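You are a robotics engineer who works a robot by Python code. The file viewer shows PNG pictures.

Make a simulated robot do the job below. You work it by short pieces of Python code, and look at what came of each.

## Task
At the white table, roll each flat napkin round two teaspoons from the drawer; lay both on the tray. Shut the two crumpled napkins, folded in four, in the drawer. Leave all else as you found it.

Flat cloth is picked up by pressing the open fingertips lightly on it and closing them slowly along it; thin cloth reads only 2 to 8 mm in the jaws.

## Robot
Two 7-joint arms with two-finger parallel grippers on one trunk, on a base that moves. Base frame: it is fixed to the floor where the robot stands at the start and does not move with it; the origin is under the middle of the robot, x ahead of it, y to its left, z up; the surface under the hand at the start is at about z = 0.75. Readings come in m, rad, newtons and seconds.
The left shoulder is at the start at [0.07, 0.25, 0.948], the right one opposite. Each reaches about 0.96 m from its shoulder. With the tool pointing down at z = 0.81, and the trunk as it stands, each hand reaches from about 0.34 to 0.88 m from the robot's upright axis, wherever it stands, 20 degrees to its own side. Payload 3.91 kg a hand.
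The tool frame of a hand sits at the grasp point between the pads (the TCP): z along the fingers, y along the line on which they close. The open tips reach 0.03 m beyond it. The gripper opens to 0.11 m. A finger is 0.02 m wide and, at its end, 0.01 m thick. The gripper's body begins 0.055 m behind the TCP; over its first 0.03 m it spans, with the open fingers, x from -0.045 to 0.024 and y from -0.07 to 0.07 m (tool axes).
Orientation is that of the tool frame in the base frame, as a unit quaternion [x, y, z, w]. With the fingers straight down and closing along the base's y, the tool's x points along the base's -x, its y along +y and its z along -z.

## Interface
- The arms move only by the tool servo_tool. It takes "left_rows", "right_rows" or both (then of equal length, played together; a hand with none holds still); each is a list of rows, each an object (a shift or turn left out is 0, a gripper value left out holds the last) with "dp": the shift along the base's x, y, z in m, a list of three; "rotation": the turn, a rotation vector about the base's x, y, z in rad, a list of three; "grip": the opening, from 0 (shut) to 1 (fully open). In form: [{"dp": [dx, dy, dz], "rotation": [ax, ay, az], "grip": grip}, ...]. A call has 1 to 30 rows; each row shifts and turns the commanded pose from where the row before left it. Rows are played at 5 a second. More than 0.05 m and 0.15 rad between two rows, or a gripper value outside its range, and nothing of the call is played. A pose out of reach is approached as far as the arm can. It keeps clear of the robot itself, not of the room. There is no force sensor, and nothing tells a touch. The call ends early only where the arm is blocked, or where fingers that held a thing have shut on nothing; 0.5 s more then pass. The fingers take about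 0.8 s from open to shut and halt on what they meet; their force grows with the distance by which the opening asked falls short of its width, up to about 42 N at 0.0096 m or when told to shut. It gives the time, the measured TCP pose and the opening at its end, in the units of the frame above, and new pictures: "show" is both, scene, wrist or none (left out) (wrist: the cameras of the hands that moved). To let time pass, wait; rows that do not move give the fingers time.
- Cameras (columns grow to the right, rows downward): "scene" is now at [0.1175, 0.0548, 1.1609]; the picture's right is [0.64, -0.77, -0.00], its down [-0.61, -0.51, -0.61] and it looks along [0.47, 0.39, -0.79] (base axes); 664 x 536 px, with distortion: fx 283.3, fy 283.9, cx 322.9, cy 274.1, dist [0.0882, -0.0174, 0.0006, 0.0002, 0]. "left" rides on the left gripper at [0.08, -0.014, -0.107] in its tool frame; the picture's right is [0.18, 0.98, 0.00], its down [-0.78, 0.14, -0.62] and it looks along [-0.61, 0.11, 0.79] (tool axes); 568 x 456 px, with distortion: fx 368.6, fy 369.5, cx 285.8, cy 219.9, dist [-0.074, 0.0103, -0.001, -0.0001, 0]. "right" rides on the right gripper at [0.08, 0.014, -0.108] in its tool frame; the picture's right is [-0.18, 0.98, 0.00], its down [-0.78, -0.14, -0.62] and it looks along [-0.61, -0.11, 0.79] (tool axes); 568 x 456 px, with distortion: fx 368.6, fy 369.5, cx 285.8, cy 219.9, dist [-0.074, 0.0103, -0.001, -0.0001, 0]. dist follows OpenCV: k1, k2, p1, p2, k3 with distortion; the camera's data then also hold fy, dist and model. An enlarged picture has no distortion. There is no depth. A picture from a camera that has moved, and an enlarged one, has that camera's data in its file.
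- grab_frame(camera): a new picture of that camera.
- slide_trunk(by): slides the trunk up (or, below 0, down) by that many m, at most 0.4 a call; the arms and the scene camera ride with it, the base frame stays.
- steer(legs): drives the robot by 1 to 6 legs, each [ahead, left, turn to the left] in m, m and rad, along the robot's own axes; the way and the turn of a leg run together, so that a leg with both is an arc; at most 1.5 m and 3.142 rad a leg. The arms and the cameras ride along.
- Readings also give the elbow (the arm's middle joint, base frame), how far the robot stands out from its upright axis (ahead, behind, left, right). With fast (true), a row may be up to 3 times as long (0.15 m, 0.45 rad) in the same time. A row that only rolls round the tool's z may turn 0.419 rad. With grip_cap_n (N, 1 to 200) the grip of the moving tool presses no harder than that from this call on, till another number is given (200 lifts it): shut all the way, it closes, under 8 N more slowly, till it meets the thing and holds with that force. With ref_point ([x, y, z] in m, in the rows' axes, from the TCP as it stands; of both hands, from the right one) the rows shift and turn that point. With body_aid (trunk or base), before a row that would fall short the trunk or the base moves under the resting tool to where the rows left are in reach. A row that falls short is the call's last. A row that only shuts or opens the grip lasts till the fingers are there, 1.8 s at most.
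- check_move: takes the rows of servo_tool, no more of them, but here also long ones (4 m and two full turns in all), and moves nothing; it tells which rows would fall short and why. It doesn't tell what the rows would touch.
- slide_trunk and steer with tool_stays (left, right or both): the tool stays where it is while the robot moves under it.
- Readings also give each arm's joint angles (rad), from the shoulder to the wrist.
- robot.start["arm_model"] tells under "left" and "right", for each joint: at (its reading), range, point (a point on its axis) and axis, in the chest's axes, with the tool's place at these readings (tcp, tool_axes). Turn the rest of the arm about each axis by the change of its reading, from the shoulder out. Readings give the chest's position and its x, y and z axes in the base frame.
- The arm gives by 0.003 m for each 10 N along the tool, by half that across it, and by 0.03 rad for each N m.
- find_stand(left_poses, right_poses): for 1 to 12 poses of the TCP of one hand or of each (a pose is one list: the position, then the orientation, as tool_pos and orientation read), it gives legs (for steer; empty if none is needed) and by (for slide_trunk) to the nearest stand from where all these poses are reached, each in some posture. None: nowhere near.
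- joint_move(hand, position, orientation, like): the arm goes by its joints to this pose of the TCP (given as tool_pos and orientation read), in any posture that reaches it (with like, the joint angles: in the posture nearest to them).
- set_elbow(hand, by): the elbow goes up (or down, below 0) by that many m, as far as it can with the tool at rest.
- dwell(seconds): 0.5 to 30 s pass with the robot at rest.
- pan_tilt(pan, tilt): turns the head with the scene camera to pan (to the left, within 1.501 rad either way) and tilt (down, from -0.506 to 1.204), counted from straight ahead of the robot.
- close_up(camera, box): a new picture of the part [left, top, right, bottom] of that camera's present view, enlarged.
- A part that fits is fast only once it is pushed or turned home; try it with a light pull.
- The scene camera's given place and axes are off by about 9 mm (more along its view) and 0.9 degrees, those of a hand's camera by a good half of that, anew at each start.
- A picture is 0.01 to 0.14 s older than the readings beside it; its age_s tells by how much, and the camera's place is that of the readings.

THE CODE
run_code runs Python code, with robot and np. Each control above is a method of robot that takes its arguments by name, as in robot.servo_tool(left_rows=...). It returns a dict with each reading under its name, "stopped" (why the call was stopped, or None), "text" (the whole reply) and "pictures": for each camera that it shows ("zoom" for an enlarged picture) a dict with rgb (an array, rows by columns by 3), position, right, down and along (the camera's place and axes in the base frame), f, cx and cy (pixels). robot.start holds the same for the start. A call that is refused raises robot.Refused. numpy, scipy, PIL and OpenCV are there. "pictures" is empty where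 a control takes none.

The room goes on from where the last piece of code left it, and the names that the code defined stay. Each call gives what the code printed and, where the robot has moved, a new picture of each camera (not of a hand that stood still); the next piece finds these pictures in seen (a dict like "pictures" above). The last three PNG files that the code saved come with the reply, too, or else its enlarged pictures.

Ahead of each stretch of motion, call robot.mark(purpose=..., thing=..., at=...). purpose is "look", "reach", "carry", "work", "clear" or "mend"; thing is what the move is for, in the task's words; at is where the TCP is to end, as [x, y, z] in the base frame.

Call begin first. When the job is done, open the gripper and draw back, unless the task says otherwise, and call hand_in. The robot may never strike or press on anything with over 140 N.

Request:
begin()

```text
The code runs in /workdir/runs/start0.
time_s: 0.0
left_tool_pos: [0.5309, 0.4554, 0.935]
left_orientation: [0.003, 1.0, 0.001, 0.001]
left_grip_width: 0.11
left_joint angles: [2.384, 1.166, -2.136, 1.726, 1.888, -1.717, 0.492]
left_elbow: [0.1969, 0.6111, 1.0661]
right_tool_pos: [0.4991, -0.0363, 0.9895]
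right_orientation: [-0.001, 1.0, 0.003, 0.002]
right_grip_width: 0.11
right_joint angles: [2.075, 0.414, -1.571, 1.737, -1.086, 1.682, -1.792]
right_elbow: [0.3979, -0.392, 1.128]
trunk travel left (down, up): [-0.383, 0.557]
robot x, y, heading: [-0.0005, -0.0024, -0.001]
stands out: [0.58, 0.29, 0.69, 0.46]
chest position: [0.0034, 0.0014, 0.9471]
chest axes: [[1.0, 0.0, -0.0035], [0.0, 1.0, -0.0014], [0.0035, 0.0014, 1.0]]
head pan, tilt: [0.698, 0.911]
at 0 s; pictures: scene, right, left
```

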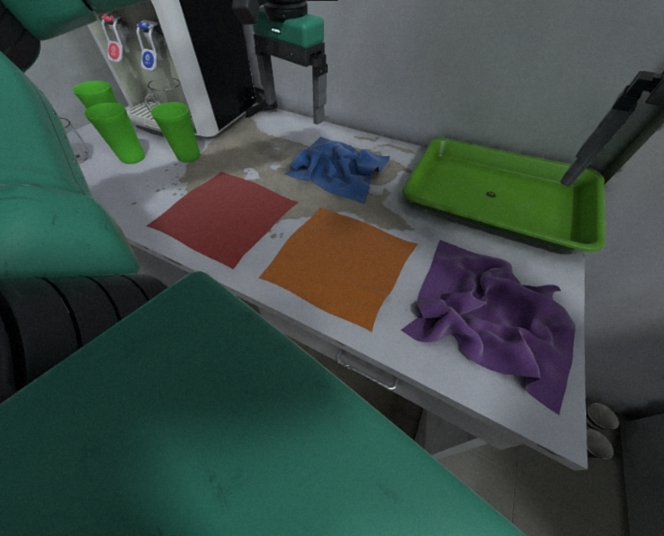

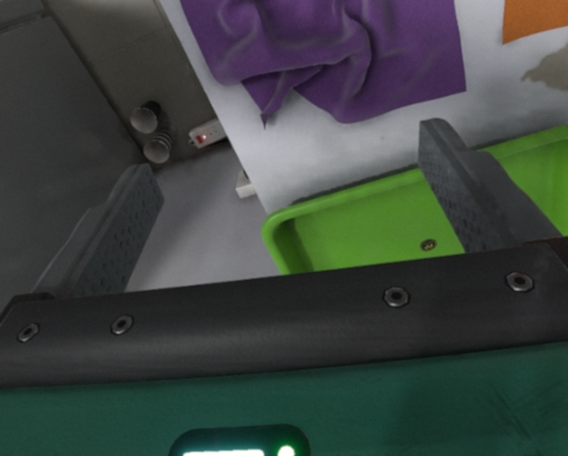

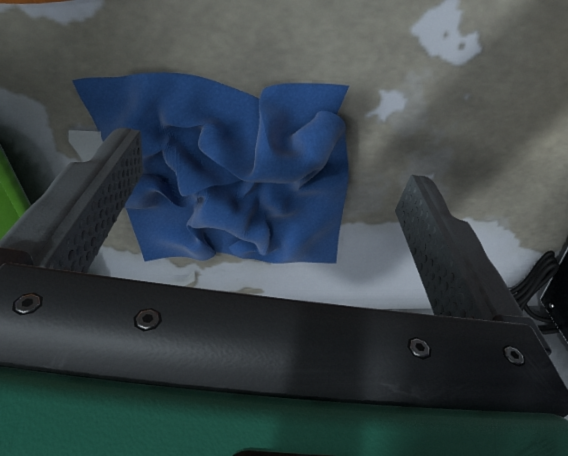

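```python
import numpy as np, cv2
from PIL import Image
print(robot.start.keys())
for k,v in robot.start['pictures'].items():
    print(k, {a:(b if a!='rgb' else b.shape) for a,b in v.items()})
print(robot.start['arm_model'])
print(robot.start['text'])
im=robot.start['pictures']['scene']['rgb']
Image.fromarray(im).resize((1328,1072),Image.LANCZOS).save('s0.png')
```

```text
dict_keys(['stopped', 'text', 'time_s', 'left_tool_pos', 'left_orientation', 'left_grip_width', 'left_joint angles', 'left_elbow', 'right_tool_pos', 'right_orientation', 'right_grip_width', 'right_joint angles', 'right_elbow', 'trunk travel left (down, up)', 'robot x, y, heading', 'stands out', 'chest position', 'chest axes', 'head pan, tilt', 'pictures', 'arm_model'])
scene {'position': array([0.1175, 0.0548, 1.1609]), 'right': array([ 0.6422, -0.7666, -0.0012]), 'down': array([-0.6075, -0.508 , -0.6106]), 'along': array([ 0.4674,  0.3929, -0.7919]), 'f': 283.3, 'cx': 322.9, 'cy': 274.1, 'fy': 283.9, 'dist': array([ 0.0882, -0.0174,  0.0006,  0.0002,  0.    ]), 'model': 'radial', 'age_s': 0.092, 'rgb': (536, 664, 3)}
right {'position': array([ 0.4191, -0.0223,  1.0959]), 'right': array([0.1759, 0.9843, 0.0067]), 'down': array([ 0.774 , -0.1426,  0.6169]), 'along': array([ 0.6082, -0.1033, -0.787 ]), 'f': 368.6, 'cx': 285.8, 'cy': 219.9, 'fy': 369.5, 'dist': array([-0.074 ,  0.0103, -0.001 , -0.0001,  0.    ]), 'model': 'radial', 'age_s': 0.072, 'rgb': (456, 568, 3)}
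left {'position': array([0.4502, 0.4417, 1.0413]), 'right': array([-0.173 ,  0.9849,  0.0033]), 'down': array([0.7756, 0.1342, 0.6168]), 'along': array([ 0.6071,  0.1093, -0.7871]), 'f': 368.6, 'cx': 285.8, 'cy': 219.9, 'fy': 369.5, 'dist': array([-0.074 ,  0.0103, -0.001 , -0.0001,  0.    ]), 'model': 'radial', 'age_s': 0.077, 'rgb': (456, 568, 3)}
{'left': {'at': [2.38429, 1.16518, -2.13558, 1.72683, 1.88792, -1.7181, 0.49131], 'range': [[-1.15192, 2.96706], [-0.40143, 2.56563], [-2.56563, 2.56563], [0.03491, 2.51327], [-2.86234, 2.86234], [-2.00713, 2.00713], [-3.00197, 3.00197]], 'point': [[0.0667, 0.1731, 0.0008], [0.0667, 0.2487, 0.0009], [0.0991, 0.3589, 0.0356], [0.1931, 0.6094, 0.1204], [0.3041, 0.5707, 0.1447], [0.5226, 0.4519, 0.183], [0.5231, 0.4521, 0.128]], 'axis': [[0.0, -1.0, -0.0014], [-0.7291, -0.0009, 0.6844], [-0.27, -0.9185, -0.2889], [0.2793, 0.2124, -0.9364], [-0.8683, 0.4722, -0.1519], [-0.4765, -0.8791, -0.0086], [-0.0086, -0.0051, 1.0]], 'slides': [False, False, False, False, False, False, False], 'tcp': [0.5242, 0.4528, -0.007], 'tool_axes': [[-0.9999, 0.0054, -0.0086], [0.0054, 1.0, 0.0051], [0.0086, 0.0051, -1.0]]}, 'right': {'at': [2.07467, 0.41364, -1.57097, 1.7366, -1.08542, 1.6818, -1.79176], 'range': [[-1.15192, 2.96706], [-0.40143, 2.56563], [-2.56563, 2.56563], [0.03491, 2.51327], [-2.86234, 2.86234], [-2.00713, 2.00713], [-3.00197, 3.00197]], 'point': [[0.0667, -0.1757, 0.0003], [0.0667, -0.2513, 0.0002], [0.1627, -0.2996, 0.0535], [0.3938, -0.394, 0.1819], [0.4362, -0.2842, 0.2055], [0.4901, -0.0403, 0.2358], [0.4907, -0.0399, 0.1808]], 'axis': [[0.0, -1.0, -0.0014], [0.4858, 0.0012, -0.874], [0.8003, -0.4026, 0.4443], [-0.4858, -0.001, 0.8741], [0.2145, 0.9693, 0.1204], [-0.9761, 0.2171, -0.0085], [0.0104, 0.0076, -0.9999]], 'slides':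 [False, False, False, False, False, False, False], 'tcp': [0.4921, -0.0389, 0.0458], 'tool_axes': [[-0.9999, -0.0021, -0.0104], [-0.0021, 1.0, 0.0076], [0.0104, 0.0076, -0.9999]]}}
time_s: 0.0
left_tool_pos: [0.5309, 0.4554, 0.935]
left_orientation: [0.003, 1.0, 0.001, 0.001]
left_grip_width: 0.11
left_joint angles: [2.384, 1.166, -2.136, 1.726, 1.888, -1.717, 0.492]
left_elbow: [0.1969, 0.6111, 1.0661]
right_tool_pos: [0.4991, -0.0363, 0.9895]
right_orientation: [-0.001, 1.0, 0.003, 0.002]
right_grip_width: 0.11
right_joint angles: [2.075, 0.414, -1.571, 1.737, -1.086, 1.682, -1.792]
right_elbow: [0.3979, -0.392, 1.128]
trunk travel left (down, up): [-0.383, 0.557]
robot x, y, heading: [-0.0005, -0.0024, -0.001]
stands out: [0.58, 0.29, 0.69, 0.46]
chest position: [0.0034, 0.0014, 0.9471]
chest axes: [[1.0, 0.0, -0.0035], [0.0, 1.0, -0.0014], [0.0035, 0.0014, 1.0]]
head pan, tilt: [0.698, 0.911]
at 0 s; pictures: s0.png
```

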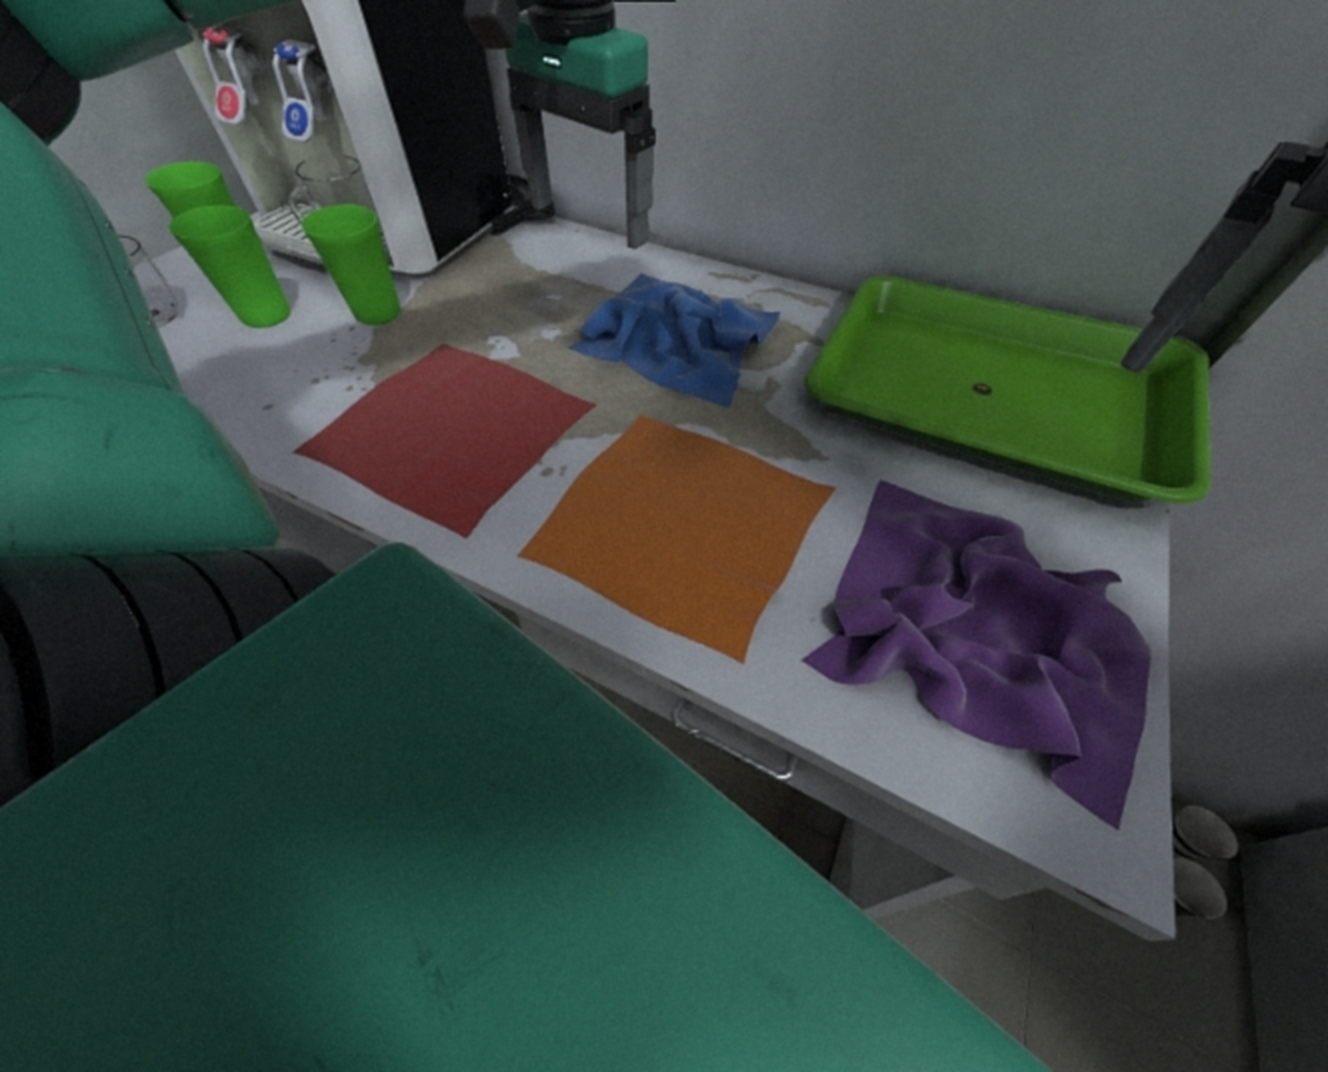

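```python
from scipy.spatial.transform import Rotation as Rot
def Kd(p):
    K=np.array([[p['f'],0,p['cx']],[0,p.get('fy',p['f']),p['cy']],[0,0,1.]])
    d=np.array(p.get('dist',np.zeros(5)),float) if p.get('dist',None) is not None else np.zeros(5)
    return K,d
def ray(p,u,v):
    K,d=Kd(p)
    n=cv2.undistortPointsIter(np.array([[[u,v]]],float),K,d,None,None,(cv2.TERM_CRITERIA_COUNT|cv2.TERM_CRITERIA_EPS,100,1e-9))[0,0]
    r=n[0]*np.array(p['right'])+n[1]*np.array(p['down'])+np.array(p['along'])
    return np.array(p['position']),r/np.linalg.norm(r)
def hit(p,u,v,z=0.75):
    o,r=ray(p,u,v); return o+r*(z-o[2])/r[2]
def proj(p,X):
    X=np.atleast_2d(np.array(X,float))-np.array(p['position'])
    C=np.stack([X@np.array(p['right']),X@np.array(p['down']),X@np.array(p['along'])],1)
    K,d=Kd(p)
    uv,_=cv2.projectPoints(C,np.zeros(3),np.zeros(3),K,d)
    return uv[:,0]
def tri(obs):
    A=np.zeros((3,3));b=np.zeros(3);rs=[]
    for p,u,v in obs:
        o,r=ray(p,u,v);M=np.eye(3)-np.outer(r,r);A+=M;b+=M@o;rs.append((o,M))
    X=np.linalg.solve(A,b)
    return X,[round(float(np.linalg.norm(M@(X-o))),4) for o,M in rs]
def ortho(p,x0,x1,y0,y1,z=0.75,res=0.001,grid=0.05,name=None):
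    # picture: up=+x, left=+y
    xs=np.arange(x1,x0,-res);ys=np.arange(y1,y0,-res)
    XX,YY=np.meshgrid(xs,ys,indexing='ij')
    P=np.stack([XX.ravel(),YY.ravel(),np.full(XX.size,z)],1)
    X=P-np.array(p['position'])
    C=np.stack([X@np.array(p['right']),X@np.array(p['down']),X@np.array(p['along'])],1)
    K,d=Kd(p)
    a=C[:,0]/C[:,2];b=C[:,1]/C[:,2];r2=a*a+b*b
    f=1+d[0]*r2+d[1]*r2**2+d[4]*r2**3
    u=K[0,0]*(a*f+2*d[2]*a*b+d[3]*(r2+2*a*a))+K[0,2];v=K[1,1]*(b*f+d[2]*(r2+2*b*b)+2*d[3]*a*b)+K[1,2]
    bad=(C[:,2]<0.01)|(r2>3.5);u[bad]=-10;v[bad]=-10
    im=cv2.remap(p['rgb'],u.reshape(XX.shape).astype(np.float32),v.reshape(XX.shape).astype(np.float32),cv2.INTER_CUBIC)
    im=np.ascontiguousarray(im)
    if grid:
        ov=im.copy()
        for x in np.arange(np.ceil(x0/grid)*grid,x1,grid):
            r=int(round((x1-x)/res));cv2.line(ov,(0,r),(im.shape[1],r),(255,255,0),1);cv2.putText(im,'%.2f'%x,(2,r-2),0,0.4,(255,255,255),1)
        for y in np.arange(np.ceil(y0/grid)*grid,y1,grid):
            c=int(round((y1-y)/res));cv2.line(ov,(c,0),(c,im.shape[0]),(255,255,0),1);cv2.putText(im,'%.2f'%y,(c+2,12),0,0.4,(255,255,255),1)
        im=cv2.addWeighted(im,0.75,ov,0.25,0)
    if name: Image.fromarray(im).save(name)
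    return im
np.set_printoptions(precision=4,suppress=True)
S0=robot.start['pictures']['scene'];L0=robot.start['pictures']['left'];R0=robot.start['pictures']['right']
ortho(S0,0.1,0.85,-0.3,0.95,name='o0.png')
# triangulate
print('blue near-right corner',tri([(S0,365,202),(L0,73,80)]))
print('blue near-left',tri([(S0,285,174),(L0,349,85)]))
print('blue far-left',tri([(S0,320,137.5),(L0,336,263)]))
print('blue far right',tri([(S0,389.5,156),(L0,145,261)]))
print('purple far-left',tri([(S0,440,240.5),(R0,466,91)]))
print('orange far-right',tri([(S0,417.5,244),(R0,503,43)]))
print('tray mark',tri([(S0,491,194),(R0,428,245)]))
```

```text
blue near-right corner (array([0.5555, 0.3035, 0.7717]), [0.0013, 0.0013])
blue near-left (array([0.5242, 0.5066, 0.7691]), [0.0051, 0.0051])
blue far-left (array([0.6868, 0.5367, 0.7834]), [0.0055, 0.0055])
blue far right (array([0.722 , 0.3503, 0.7828]), [0.0014, 0.0014])
purple far-left (array([0.5622, 0.1301, 0.7574]), [0.0034, 0.0034])
orange far-right (array([0.5219, 0.1571, 0.7619]), [0.0036, 0.0036])
tray mark (array([0.7595, 0.1085, 0.7555]), [0.0065, 0.0065])
at 0 s; pictures: o0.png
```

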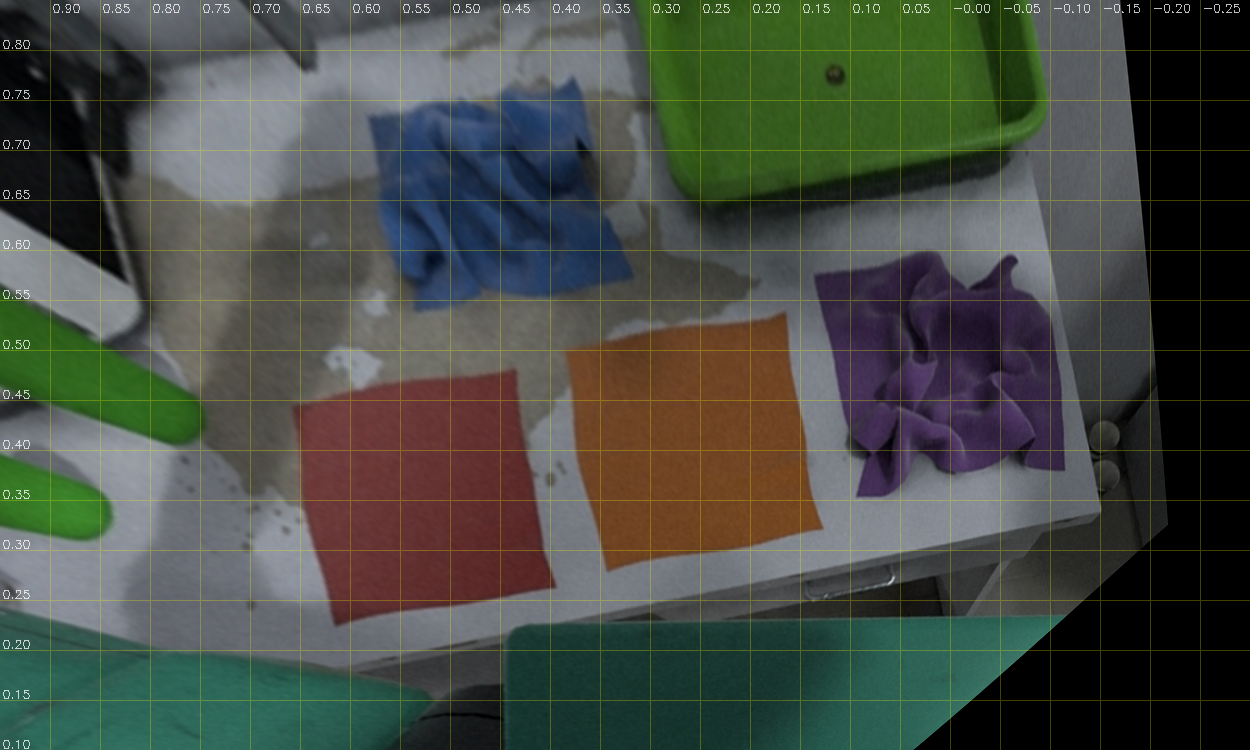

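```python
def cu(cam,box,name):
    r=robot.close_up(camera=cam,box=[int(b) for b in box])
    p=r['pictures']['zoom']; Image.fromarray(p['rgb']).save(name); return p
z1=cu('scene',[250,280,600,500],'z1.png')
z2=cu('scene',[390,220,600,430],'z2.png')
z3=cu('scene',[260,100,620,270],'z3.png')
print({a:(b if a!='rgb' else b.shape) for a,b in z1.items()})
```

```text
{'position': array([0.1175, 0.0548, 1.1609]), 'right': array([ 0.6422, -0.7666, -0.0012]), 'down': array([-0.6075, -0.508 , -0.6106]), 'along': array([ 0.4674,  0.3929, -0.7919]), 'f': 564.6, 'cx': 144.4, 'cy': 48.9, 'age_s': 0.092, 'rgb': (536, 664, 3)}
at 0 s; pictures: z1.png, z2.png, z3.png
```

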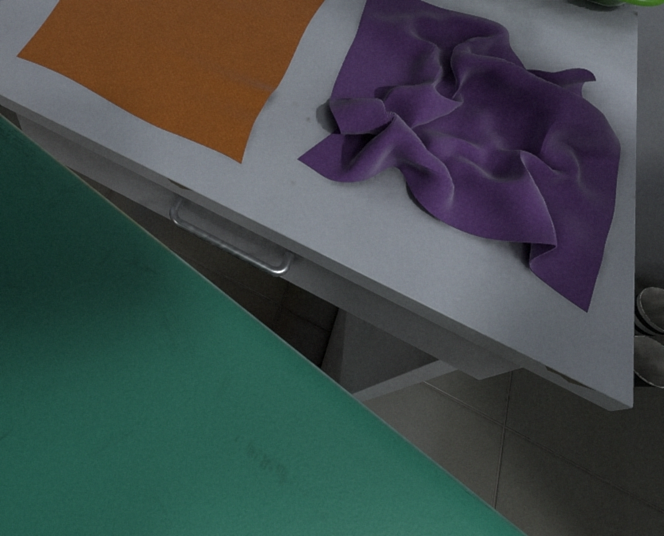

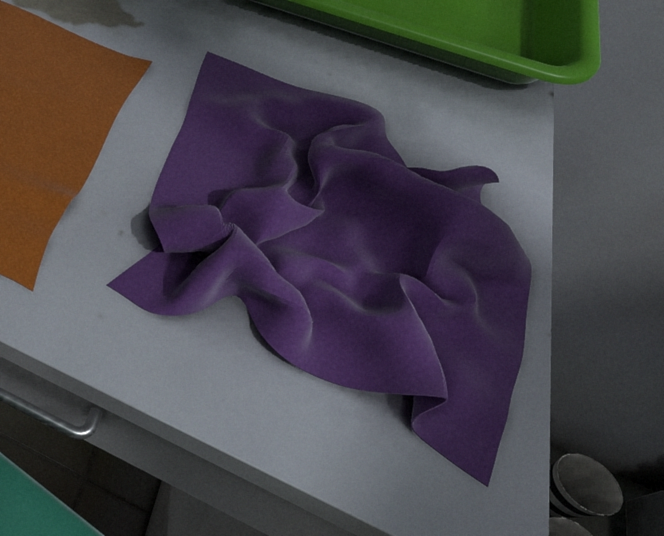

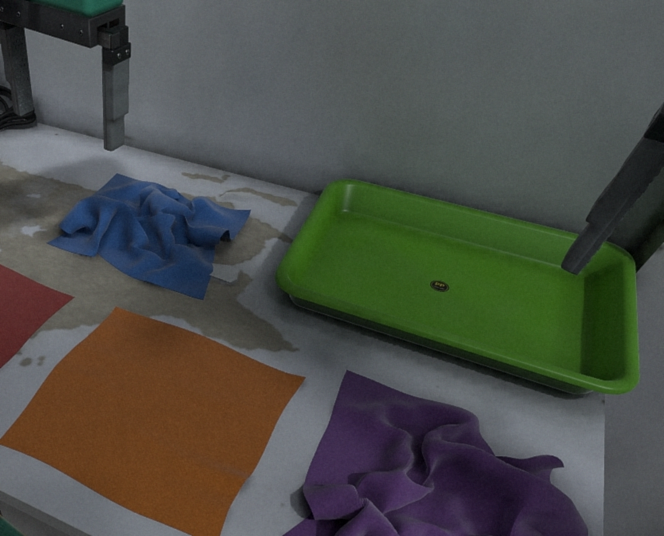

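```python
for z in (0.75,):
    a=hit(z1,633,404,z); b=hit(z1,0,92,z); c=hit(S0,130,240,z); d=hit(z1,637,13,z)
    print(a,b,c,d)
    for q in (b,c):
        e=q-a; print('heading',np.arctan2(-e[0],e[1]))
    e=d-a; print(np.arctan2(e[1],e[0]))
z4=cu('scene',[320,325,420,405],'z4.png')
z5=cu('scene',[110,200,290,345],'z5.png')
for z in (0.72,0.70,0.68):
    print(z,hit(z1,172,219,z),hit(z1,283,273,z))
```

```text
[ 0.3413 -0.1512  0.75  ] [0.2434 0.3245 0.75  ] [0.1835 0.6004 0.75  ] [ 0.6985 -0.078   0.75  ]
heading 0.20303819827092934
heading 0.20696909594601126
0.20220841050634805
0.72 [0.2602 0.1462 0.72  ] [0.2811 0.0561 0.72  ]
0.7 [0.2666 0.1504 0.7   ] [0.2885 0.0562 0.7   ]
0.68 [0.2731 0.1545 0.68  ] [0.296  0.0562 0.68  ]
at 0 s; pictures: z4.png, z5.png
```

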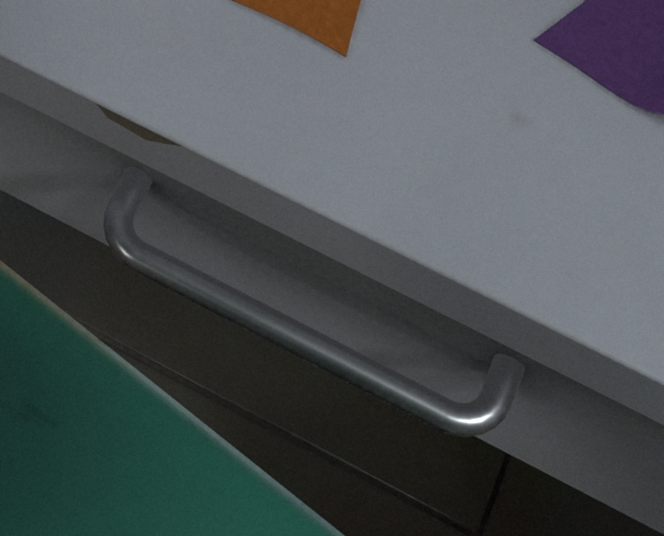

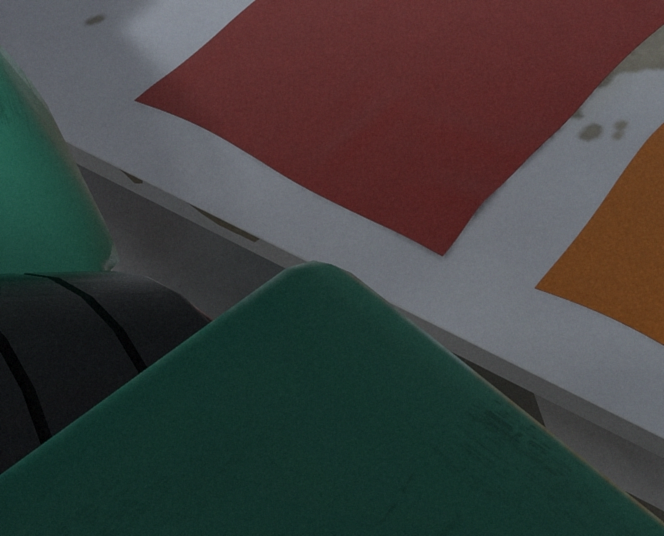

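```python
TH=0.204
Rz=Rot.from_euler('z',TH).as_matrix()
def T2B(p): return Rz@np.array(p,float)
def B2T(p): return Rz.T@np.array(p,float)
def camT(p):
    q=dict(p)
    for k in ('position','right','down','along'): q[k]=B2T(p[k])
    return q
st=robot.start
def upd(r):
    global st
    st=r
    if r.get('stopped'): print('STOPPED',r['stopped'])
    return r
def leg_to(u,v,h=TH):
    x,y,hh=st['robot x, y, heading']
    tgt=T2B([u,v,0])[:2]; d=tgt-np.array([x,y]); t=h-hh
    a=hh+t/2; k=1 if abs(t)<1e-6 else (t/2)/np.sin(t/2)
    return [float(k*(np.cos(a)*d[0]+np.sin(a)*d[1])),float(k*(-np.sin(a)*d[0]+np.cos(a)*d[1])),float(t)]
lg=leg_to(-0.29,0.2);print(lg)
robot.mark(purpose='reach',thing='drawer',at=T2B([0.21,0.16,0.99]).tolist())
r=upd(robot.steer(legs=[lg]))
print(r['text'])
r=upd(robot.pan_tilt(pan=0.0,tilt=0.72))
S1=r['pictures']['scene']
Image.fromarray(S1['rgb']).resize((1328,1072),Image.LANCZOS).save('s1.png')
```

```text
[-0.3087417767549249, 0.17191517444297297, 0.205]
time_s: 2.6
left_tool_pos: [0.1057, 0.6933, 0.9354]
left_orientation: [-0.098, 0.995, 0.001, 0.001]
left_grip_width: 0.11
left_joint angles: [2.384, 1.166, -2.135, 1.726, 1.888, -1.719, 0.49]
left_elbow: [-0.2518, 0.7779, 1.0659]
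right_tool_pos: [0.1733, 0.2052, 0.9898]
right_orientation: [-0.102, 0.995, 0.002, 0.002]
right_grip_width: 0.11
right_joint angles: [2.075, 0.414, -1.571, 1.737, -1.084, 1.682, -1.791]
right_elbow: [0.147, -0.1641, 1.1279]
trunk travel left (down, up): [-0.383, 0.557]
robot x, y, heading: [-0.3223, 0.1366, 0.205]
stands out: [0.58, 0.29, 0.69, 0.46]
chest position: [-0.3195, 0.1419, 0.947]
chest axes: [[0.9795, 0.2015, -0.0031], [-0.2015, 0.9795, -0.0016], [0.0027, 0.0021, 1.0]]
head pan, tilt: [0.698, 0.911]
at 4 s; pictures: scene, right, left, s1.png
```

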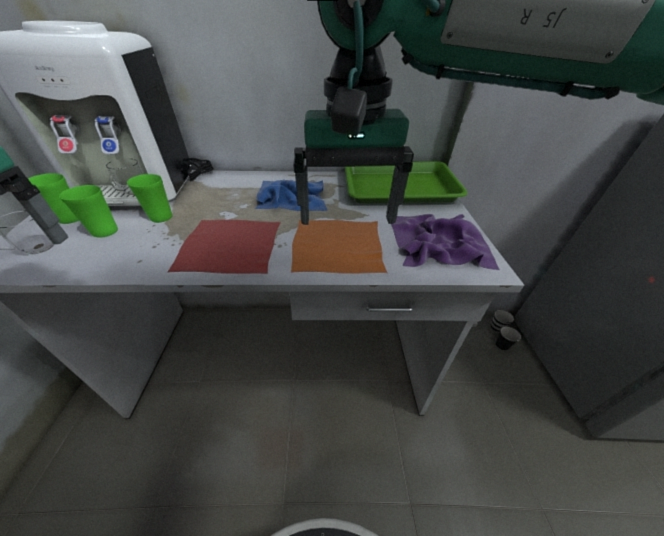

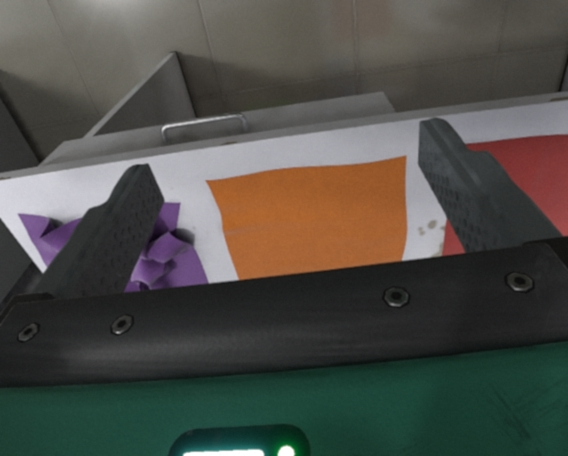

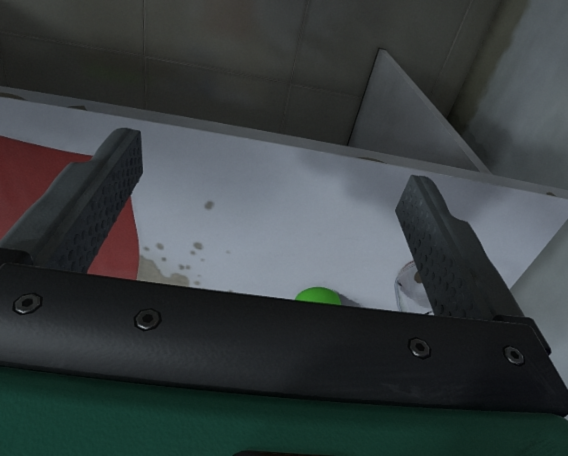

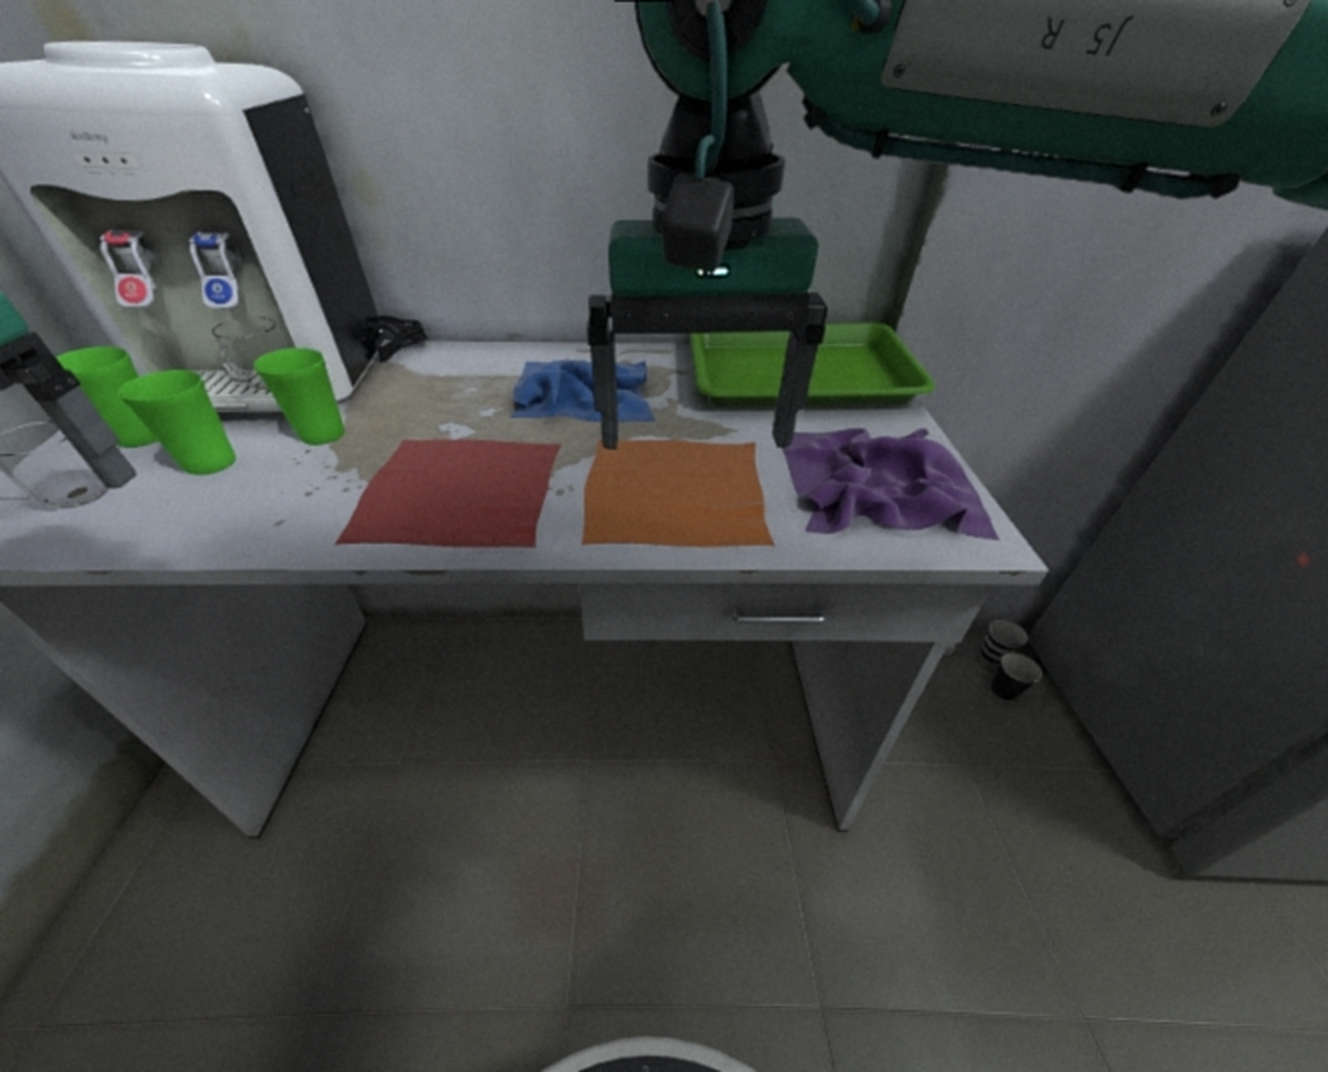

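```python
R1=seen['right'];L1=seen['left']
a1=cu('scene',[280,205,420,318],'a1.png')
a2=cu('scene',[160,180,300,293],'a2.png')
a3=cu('right',[140,70,430,304],'a3.png')
print(S1['position'],S1['along'])
```

```text
[-0.1773  0.1713  1.1777] [ 0.7344  0.1511 -0.6617]
at 4 s; pictures: a1.png, a2.png, a3.png
```

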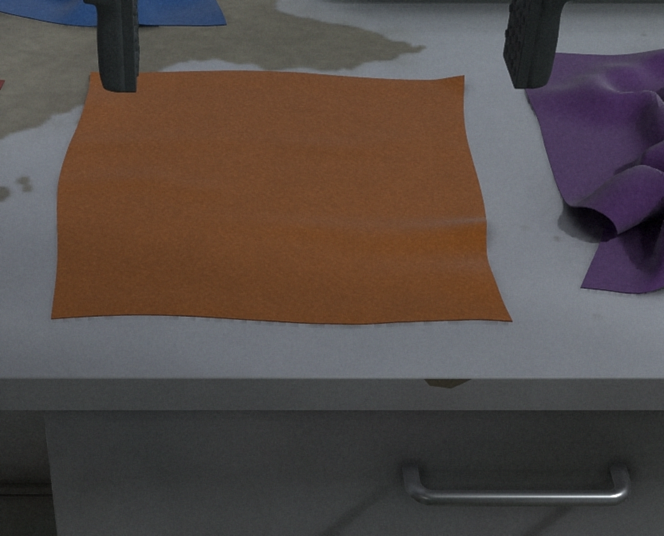

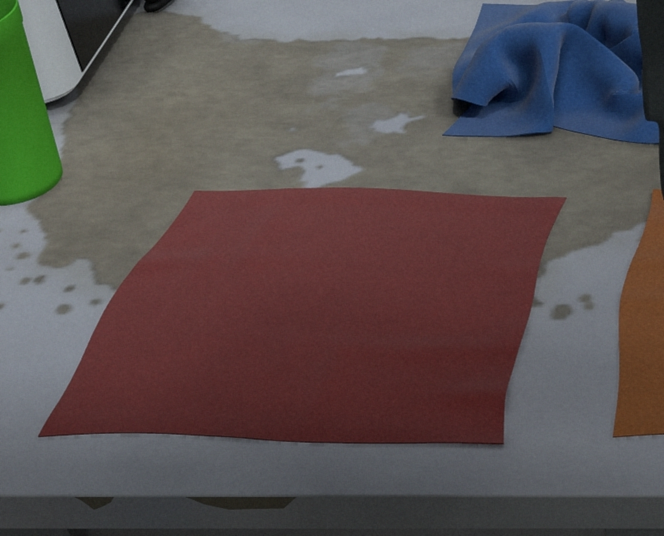

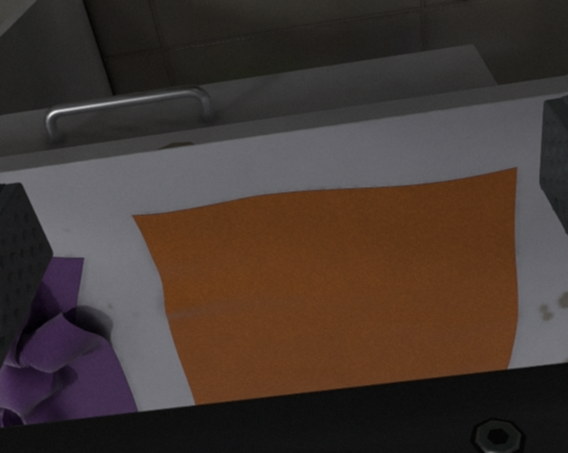

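```python
a4=cu('scene',[385,195,535,316],'a4.png')
a5=cu('scene',[240,120,480,314],'a5.png')
a6=cu('scene',[350,280,430,345],'a6.png')
```

```text
at 4 s; pictures: a4.png, a5.png, a6.png
```

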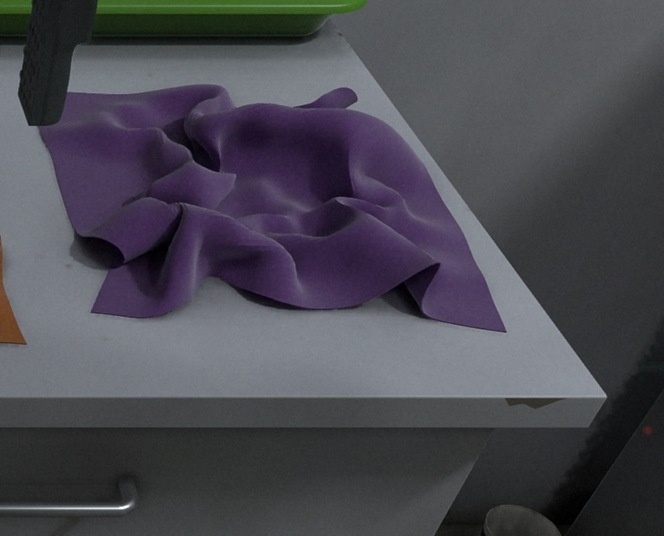

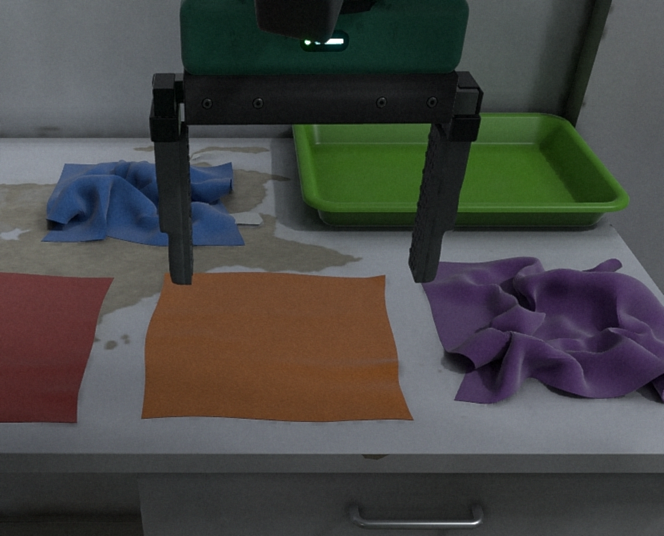

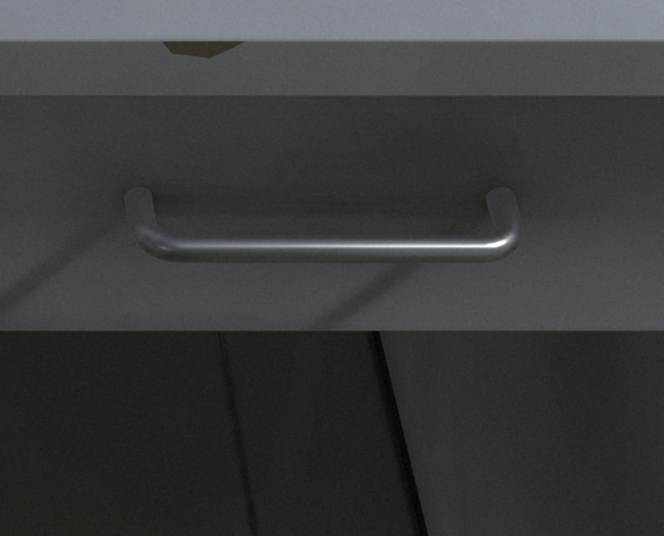

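```python
from scipy.optimize import least_squares
OBS={}
def ob(name,*l):
    OBS.setdefault(name,[]).extend(l)
s,rr,ll='scene','right','left'
ob('O_nl',(s,z1,17,56),(s,z5,536,288),(s,a1,51,319),(rr,a3,518,167))
ob('O_nr',(s,z4,347,56),(s,a1,513,321),(rr,a3,132,215))
ob('O_fr',(s,z2,152,61),(s,a1,464,75),(rr,R0,503,43))
ob('O_fl',(s,z3,117,307),(s,a1,92,72))
ob('R_nl',(s,z5,135,100),(s,a2,38,436))
ob('R_nr',(s,z5,444,256),(s,a2,504,444))
ob('R_fr',(s,z3,74,297),(s,a2,566,198))
ob('R_fl',(s,S0,221.5,172),(s,a2,194,191))
ob('P_nl',(s,z4,533,40),(s,a4,91,312),(rr,a3,83,257))
ob('P_nr',(s,z2,489,487),(s,a4,507,332),(rr,R1,18,214))
ob('P_fl',(s,z2,208,51),(rr,R0,466,91))
ob('T_fr',(s,z1,633,404),(s,a4,607,397))
ob('B_nr',(s,z3,203,299),(s,a5,245,245),(ll,L0,73,80))
ob('B_nl',(s,z3,48,243),(s,a2,442,135),(ll,L0,349,85))
ob('B_fl',(s,z3,116,173),(s,a2,484,4),(ll,L0,336,263))
ob('B_fr',(s,z3,251,210),(s,a5,232,163),(ll,L0,145,261))
ob('chipL',(s,z4,97,105),(s,a6,162,41),(rr,a3,196,143))
ob('chipR',(s,z4,180,146),(s,a6,246,41),(rr,a3,161,148))
ob('hL',(s,z4,137,180),(s,a6,138,197),(rr,a3,208,118))
ob('hR',(s,z4,508,365),(s,a6,502,197),(rr,a3,54,137))
ob('D_ll',(s,S1,292,319.5),(rr,a3,472,44))
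ob('mark',(s,z3,440,286),(rr,R0,428,245))
ob('spotR',(s,z5,590,131),(s,a2,561,312),(rr,a3,566,299))
ob('spotL',(s,z5,94,20),(ll,L1,208.5,205))
FIX={}
def tool(r,h): return np.array(r[h+'_tool_pos']),Rot.from_quat(r[h+'_orientation']).as_matrix()
pp,RR=tool(st,'right')
FIX['f1']=pp+RR@[0.008,0.06,0.03];FIX['f2']=pp+RR@[0.008,-0.06,0.03]
ob('f1',(s,a5,181,284));ob('f2',(s,a5,424,283))
ONT=['O_nl','O_nr','O_fr','O_fl','R_nl','R_nr','R_fr','R_fl','P_nl','P_nr','P_fl','B_nr','B_nl','B_fl']
ONT0=['T_fr','chipL','chipR','spotR','spotL']
CAL={k:np.zeros(6) for k in (s,rr,ll)}
def corr(p,c):
    M=np.stack([p['right'],p['down'],p['along']],1)
    U,_,Vt=np.linalg.svd(M);M=U@Vt
    M2=M@Rot.from_rotvec(c[3:]).as_matrix()
    q=dict(p);q['position']=np.array(p['position'])+M@c[:3];q['right'],q['down'],q['along']=M2.T
    return q
def BA(verbose=True,zprior=(0.75,0.02)):
    global ZT,PTS
    names=[n for n in OBS if n not in FIX]
    X0=[]
    for n in names:
        X0.append(tri([(corr(p,CAL[c]),u,v) for c,p,u,v in OBS[n]])[0] if len(OBS[n])>1 else hit(OBS[n][0][1],*OBS[n][0][2:]))
    x0=np.r_[np.concatenate([CAL[k] for k in (s,rr,ll)]),0.75,np.ravel(X0)]
    def res(x,show=False):
        C={k:x[6*i:6*i+6] for i,k in enumerate((s,rr,ll))};zt=x[18];X=dict(zip(names,x[19:].reshape(-1,3)));X.update(FIX)
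        out=[]
        for n in OBS:
            for c,p,u,v in OBS[n]:
                e=(proj(corr(p,C[c]),X[n])[0]-[u,v])/p['f']/(0.006 if n in FIX else 0.002)
                out+=list(e)
                if show and np.abs(e).max()>1.5: print(n,c,e)
            if n in ONT: out.append((X[n][2]-zt-0.0015)/0.0015)
            if n in ONT0: out.append((X[n][2]-zt)/0.0005)
        out+=list(C[s]/[.006,.006,.009,.01,.01,.01])
        for k in (rr,ll): out+=list(C[k]/[.004,.004,.005,.007,.007,.007])
        out.append((zt-zprior[0])/zprior[1])
        return np.array(out)
    o=least_squares(res,x0,loss='soft_l1',x_scale=0.01)
    x=o.x
    for i,k in enumerate((s,rr,ll)): CAL[k]=x[6*i:6*i+6]
    ZT=x[18];PTS={n:B2T(X) for n,X in zip(names,x[19:].reshape(-1,3))}
    res(x,True)
    print('cost',o.cost,'ZT',ZT,CAL)
    if verbose:
        for n in names: print(n,PTS[n])
BA()
def C(p,cam='scene'): return camT(corr(p,CAL[cam]))
```

```text
chipR right [-1.5523  0.4281]
cost 13.73788448134352 ZT 0.7517526762590006 {'scene': array([-0.0034,  0.0029,  0.0018, -0.0082,  0.0147,  0.0119]), 'right': array([-0.0016,  0.0034,  0.002 , -0.0014, -0.0029, -0.0103]), 'left': array([ 0.004 , -0.0007,  0.001 ,  0.001 ,  0.0043, -0.0028])}
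O_nl [0.338  0.2692 0.7526]
O_nr [0.3314 0.0526 0.7536]
O_fr [0.5443 0.0421 0.7553]
O_fl [0.5554 0.2592 0.7533]
R_nl [0.3425 0.5375 0.753 ]
R_nr [0.3329 0.3192 0.7532]
R_fr [0.5479 0.3103 0.7533]
R_fl [0.5582 0.5279 0.7531]
P_nl [0.3546 0.0154 0.7541]
P_nr [ 0.3371 -0.1918  0.7529]
P_fl [0.5781 0.0071 0.7526]
T_fr [ 0.2923 -0.2188  0.7517]
B_nr [0.6118 0.1786 0.7534]
B_nl [0.6239 0.3935 0.7528]
B_fl [0.8155 0.3945 0.7534]
B_fr [0.8016 0.189  0.7592]
chipL [0.2948 0.0993 0.7518]
chipR [0.2945 0.0788 0.7517]
hL [0.3156 0.0937 0.6701]
hR [ 0.3124 -0.0098  0.6714]
D_ll [0.3207 0.2747 0.6082]
mark [ 0.764  -0.0562  0.7519]
spotR [0.4382 0.3029 0.7518]
spotL [0.3802 0.6118 0.7518]
at 4 s; pictures: none, as the robot has not moved
```

```python
for z in (0.671,):
    print(hit(C(a6),190,249,z),hit(C(a6),470,249,z),hit(C(z4),160,271,z),hit(C(z4),440,409,z),hit(C(a3,'right'),70,110,z),hit(C(a3,'right'),185,93,z))
# table underside edge
o,r_=ray(C(a6),320,96);print('under edge',o+r_*(0.2935-o[0])/r_[0])
o,r_=ray(C(a6),320,41);print('top edge',o+r_*(0.2935-o[0])/r_[0])
o,r_=ray(C(a6),320,331);print('drawer bottom',o+r_*(0.315-o[0])/r_[0])
o,r_=ray(C(a6),320,236);print(o+r_*(0.285-o[0])/r_[0])
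o,r_=ray(C(a6),320,263);print(o+r_*(0.285-o[0])/r_[0])
ortho(C(S1),0.2,0.95,-0.35,0.95,z=ZT,name='o1.png')
ortho(C(S0),0.2,0.95,-0.35,0.95,z=ZT,name='o0.png');
```

```text
[0.2947 0.0828 0.671 ] [0.2934 0.0042 0.671 ] [0.295  0.0779 0.671 ] [0.2954 0.0017 0.671 ] [0.2957 0.0072 0.671 ] [0.2972 0.083  0.671 ]
under edge [0.2935 0.056  0.7328]
top edge [0.2935 0.0592 0.753 ]
drawer bottom [0.315  0.0326 0.6087]
[0.285  0.0505 0.6869]
[0.285  0.0488 0.6757]
at 4 s; pictures: o1.png, o0.png
```

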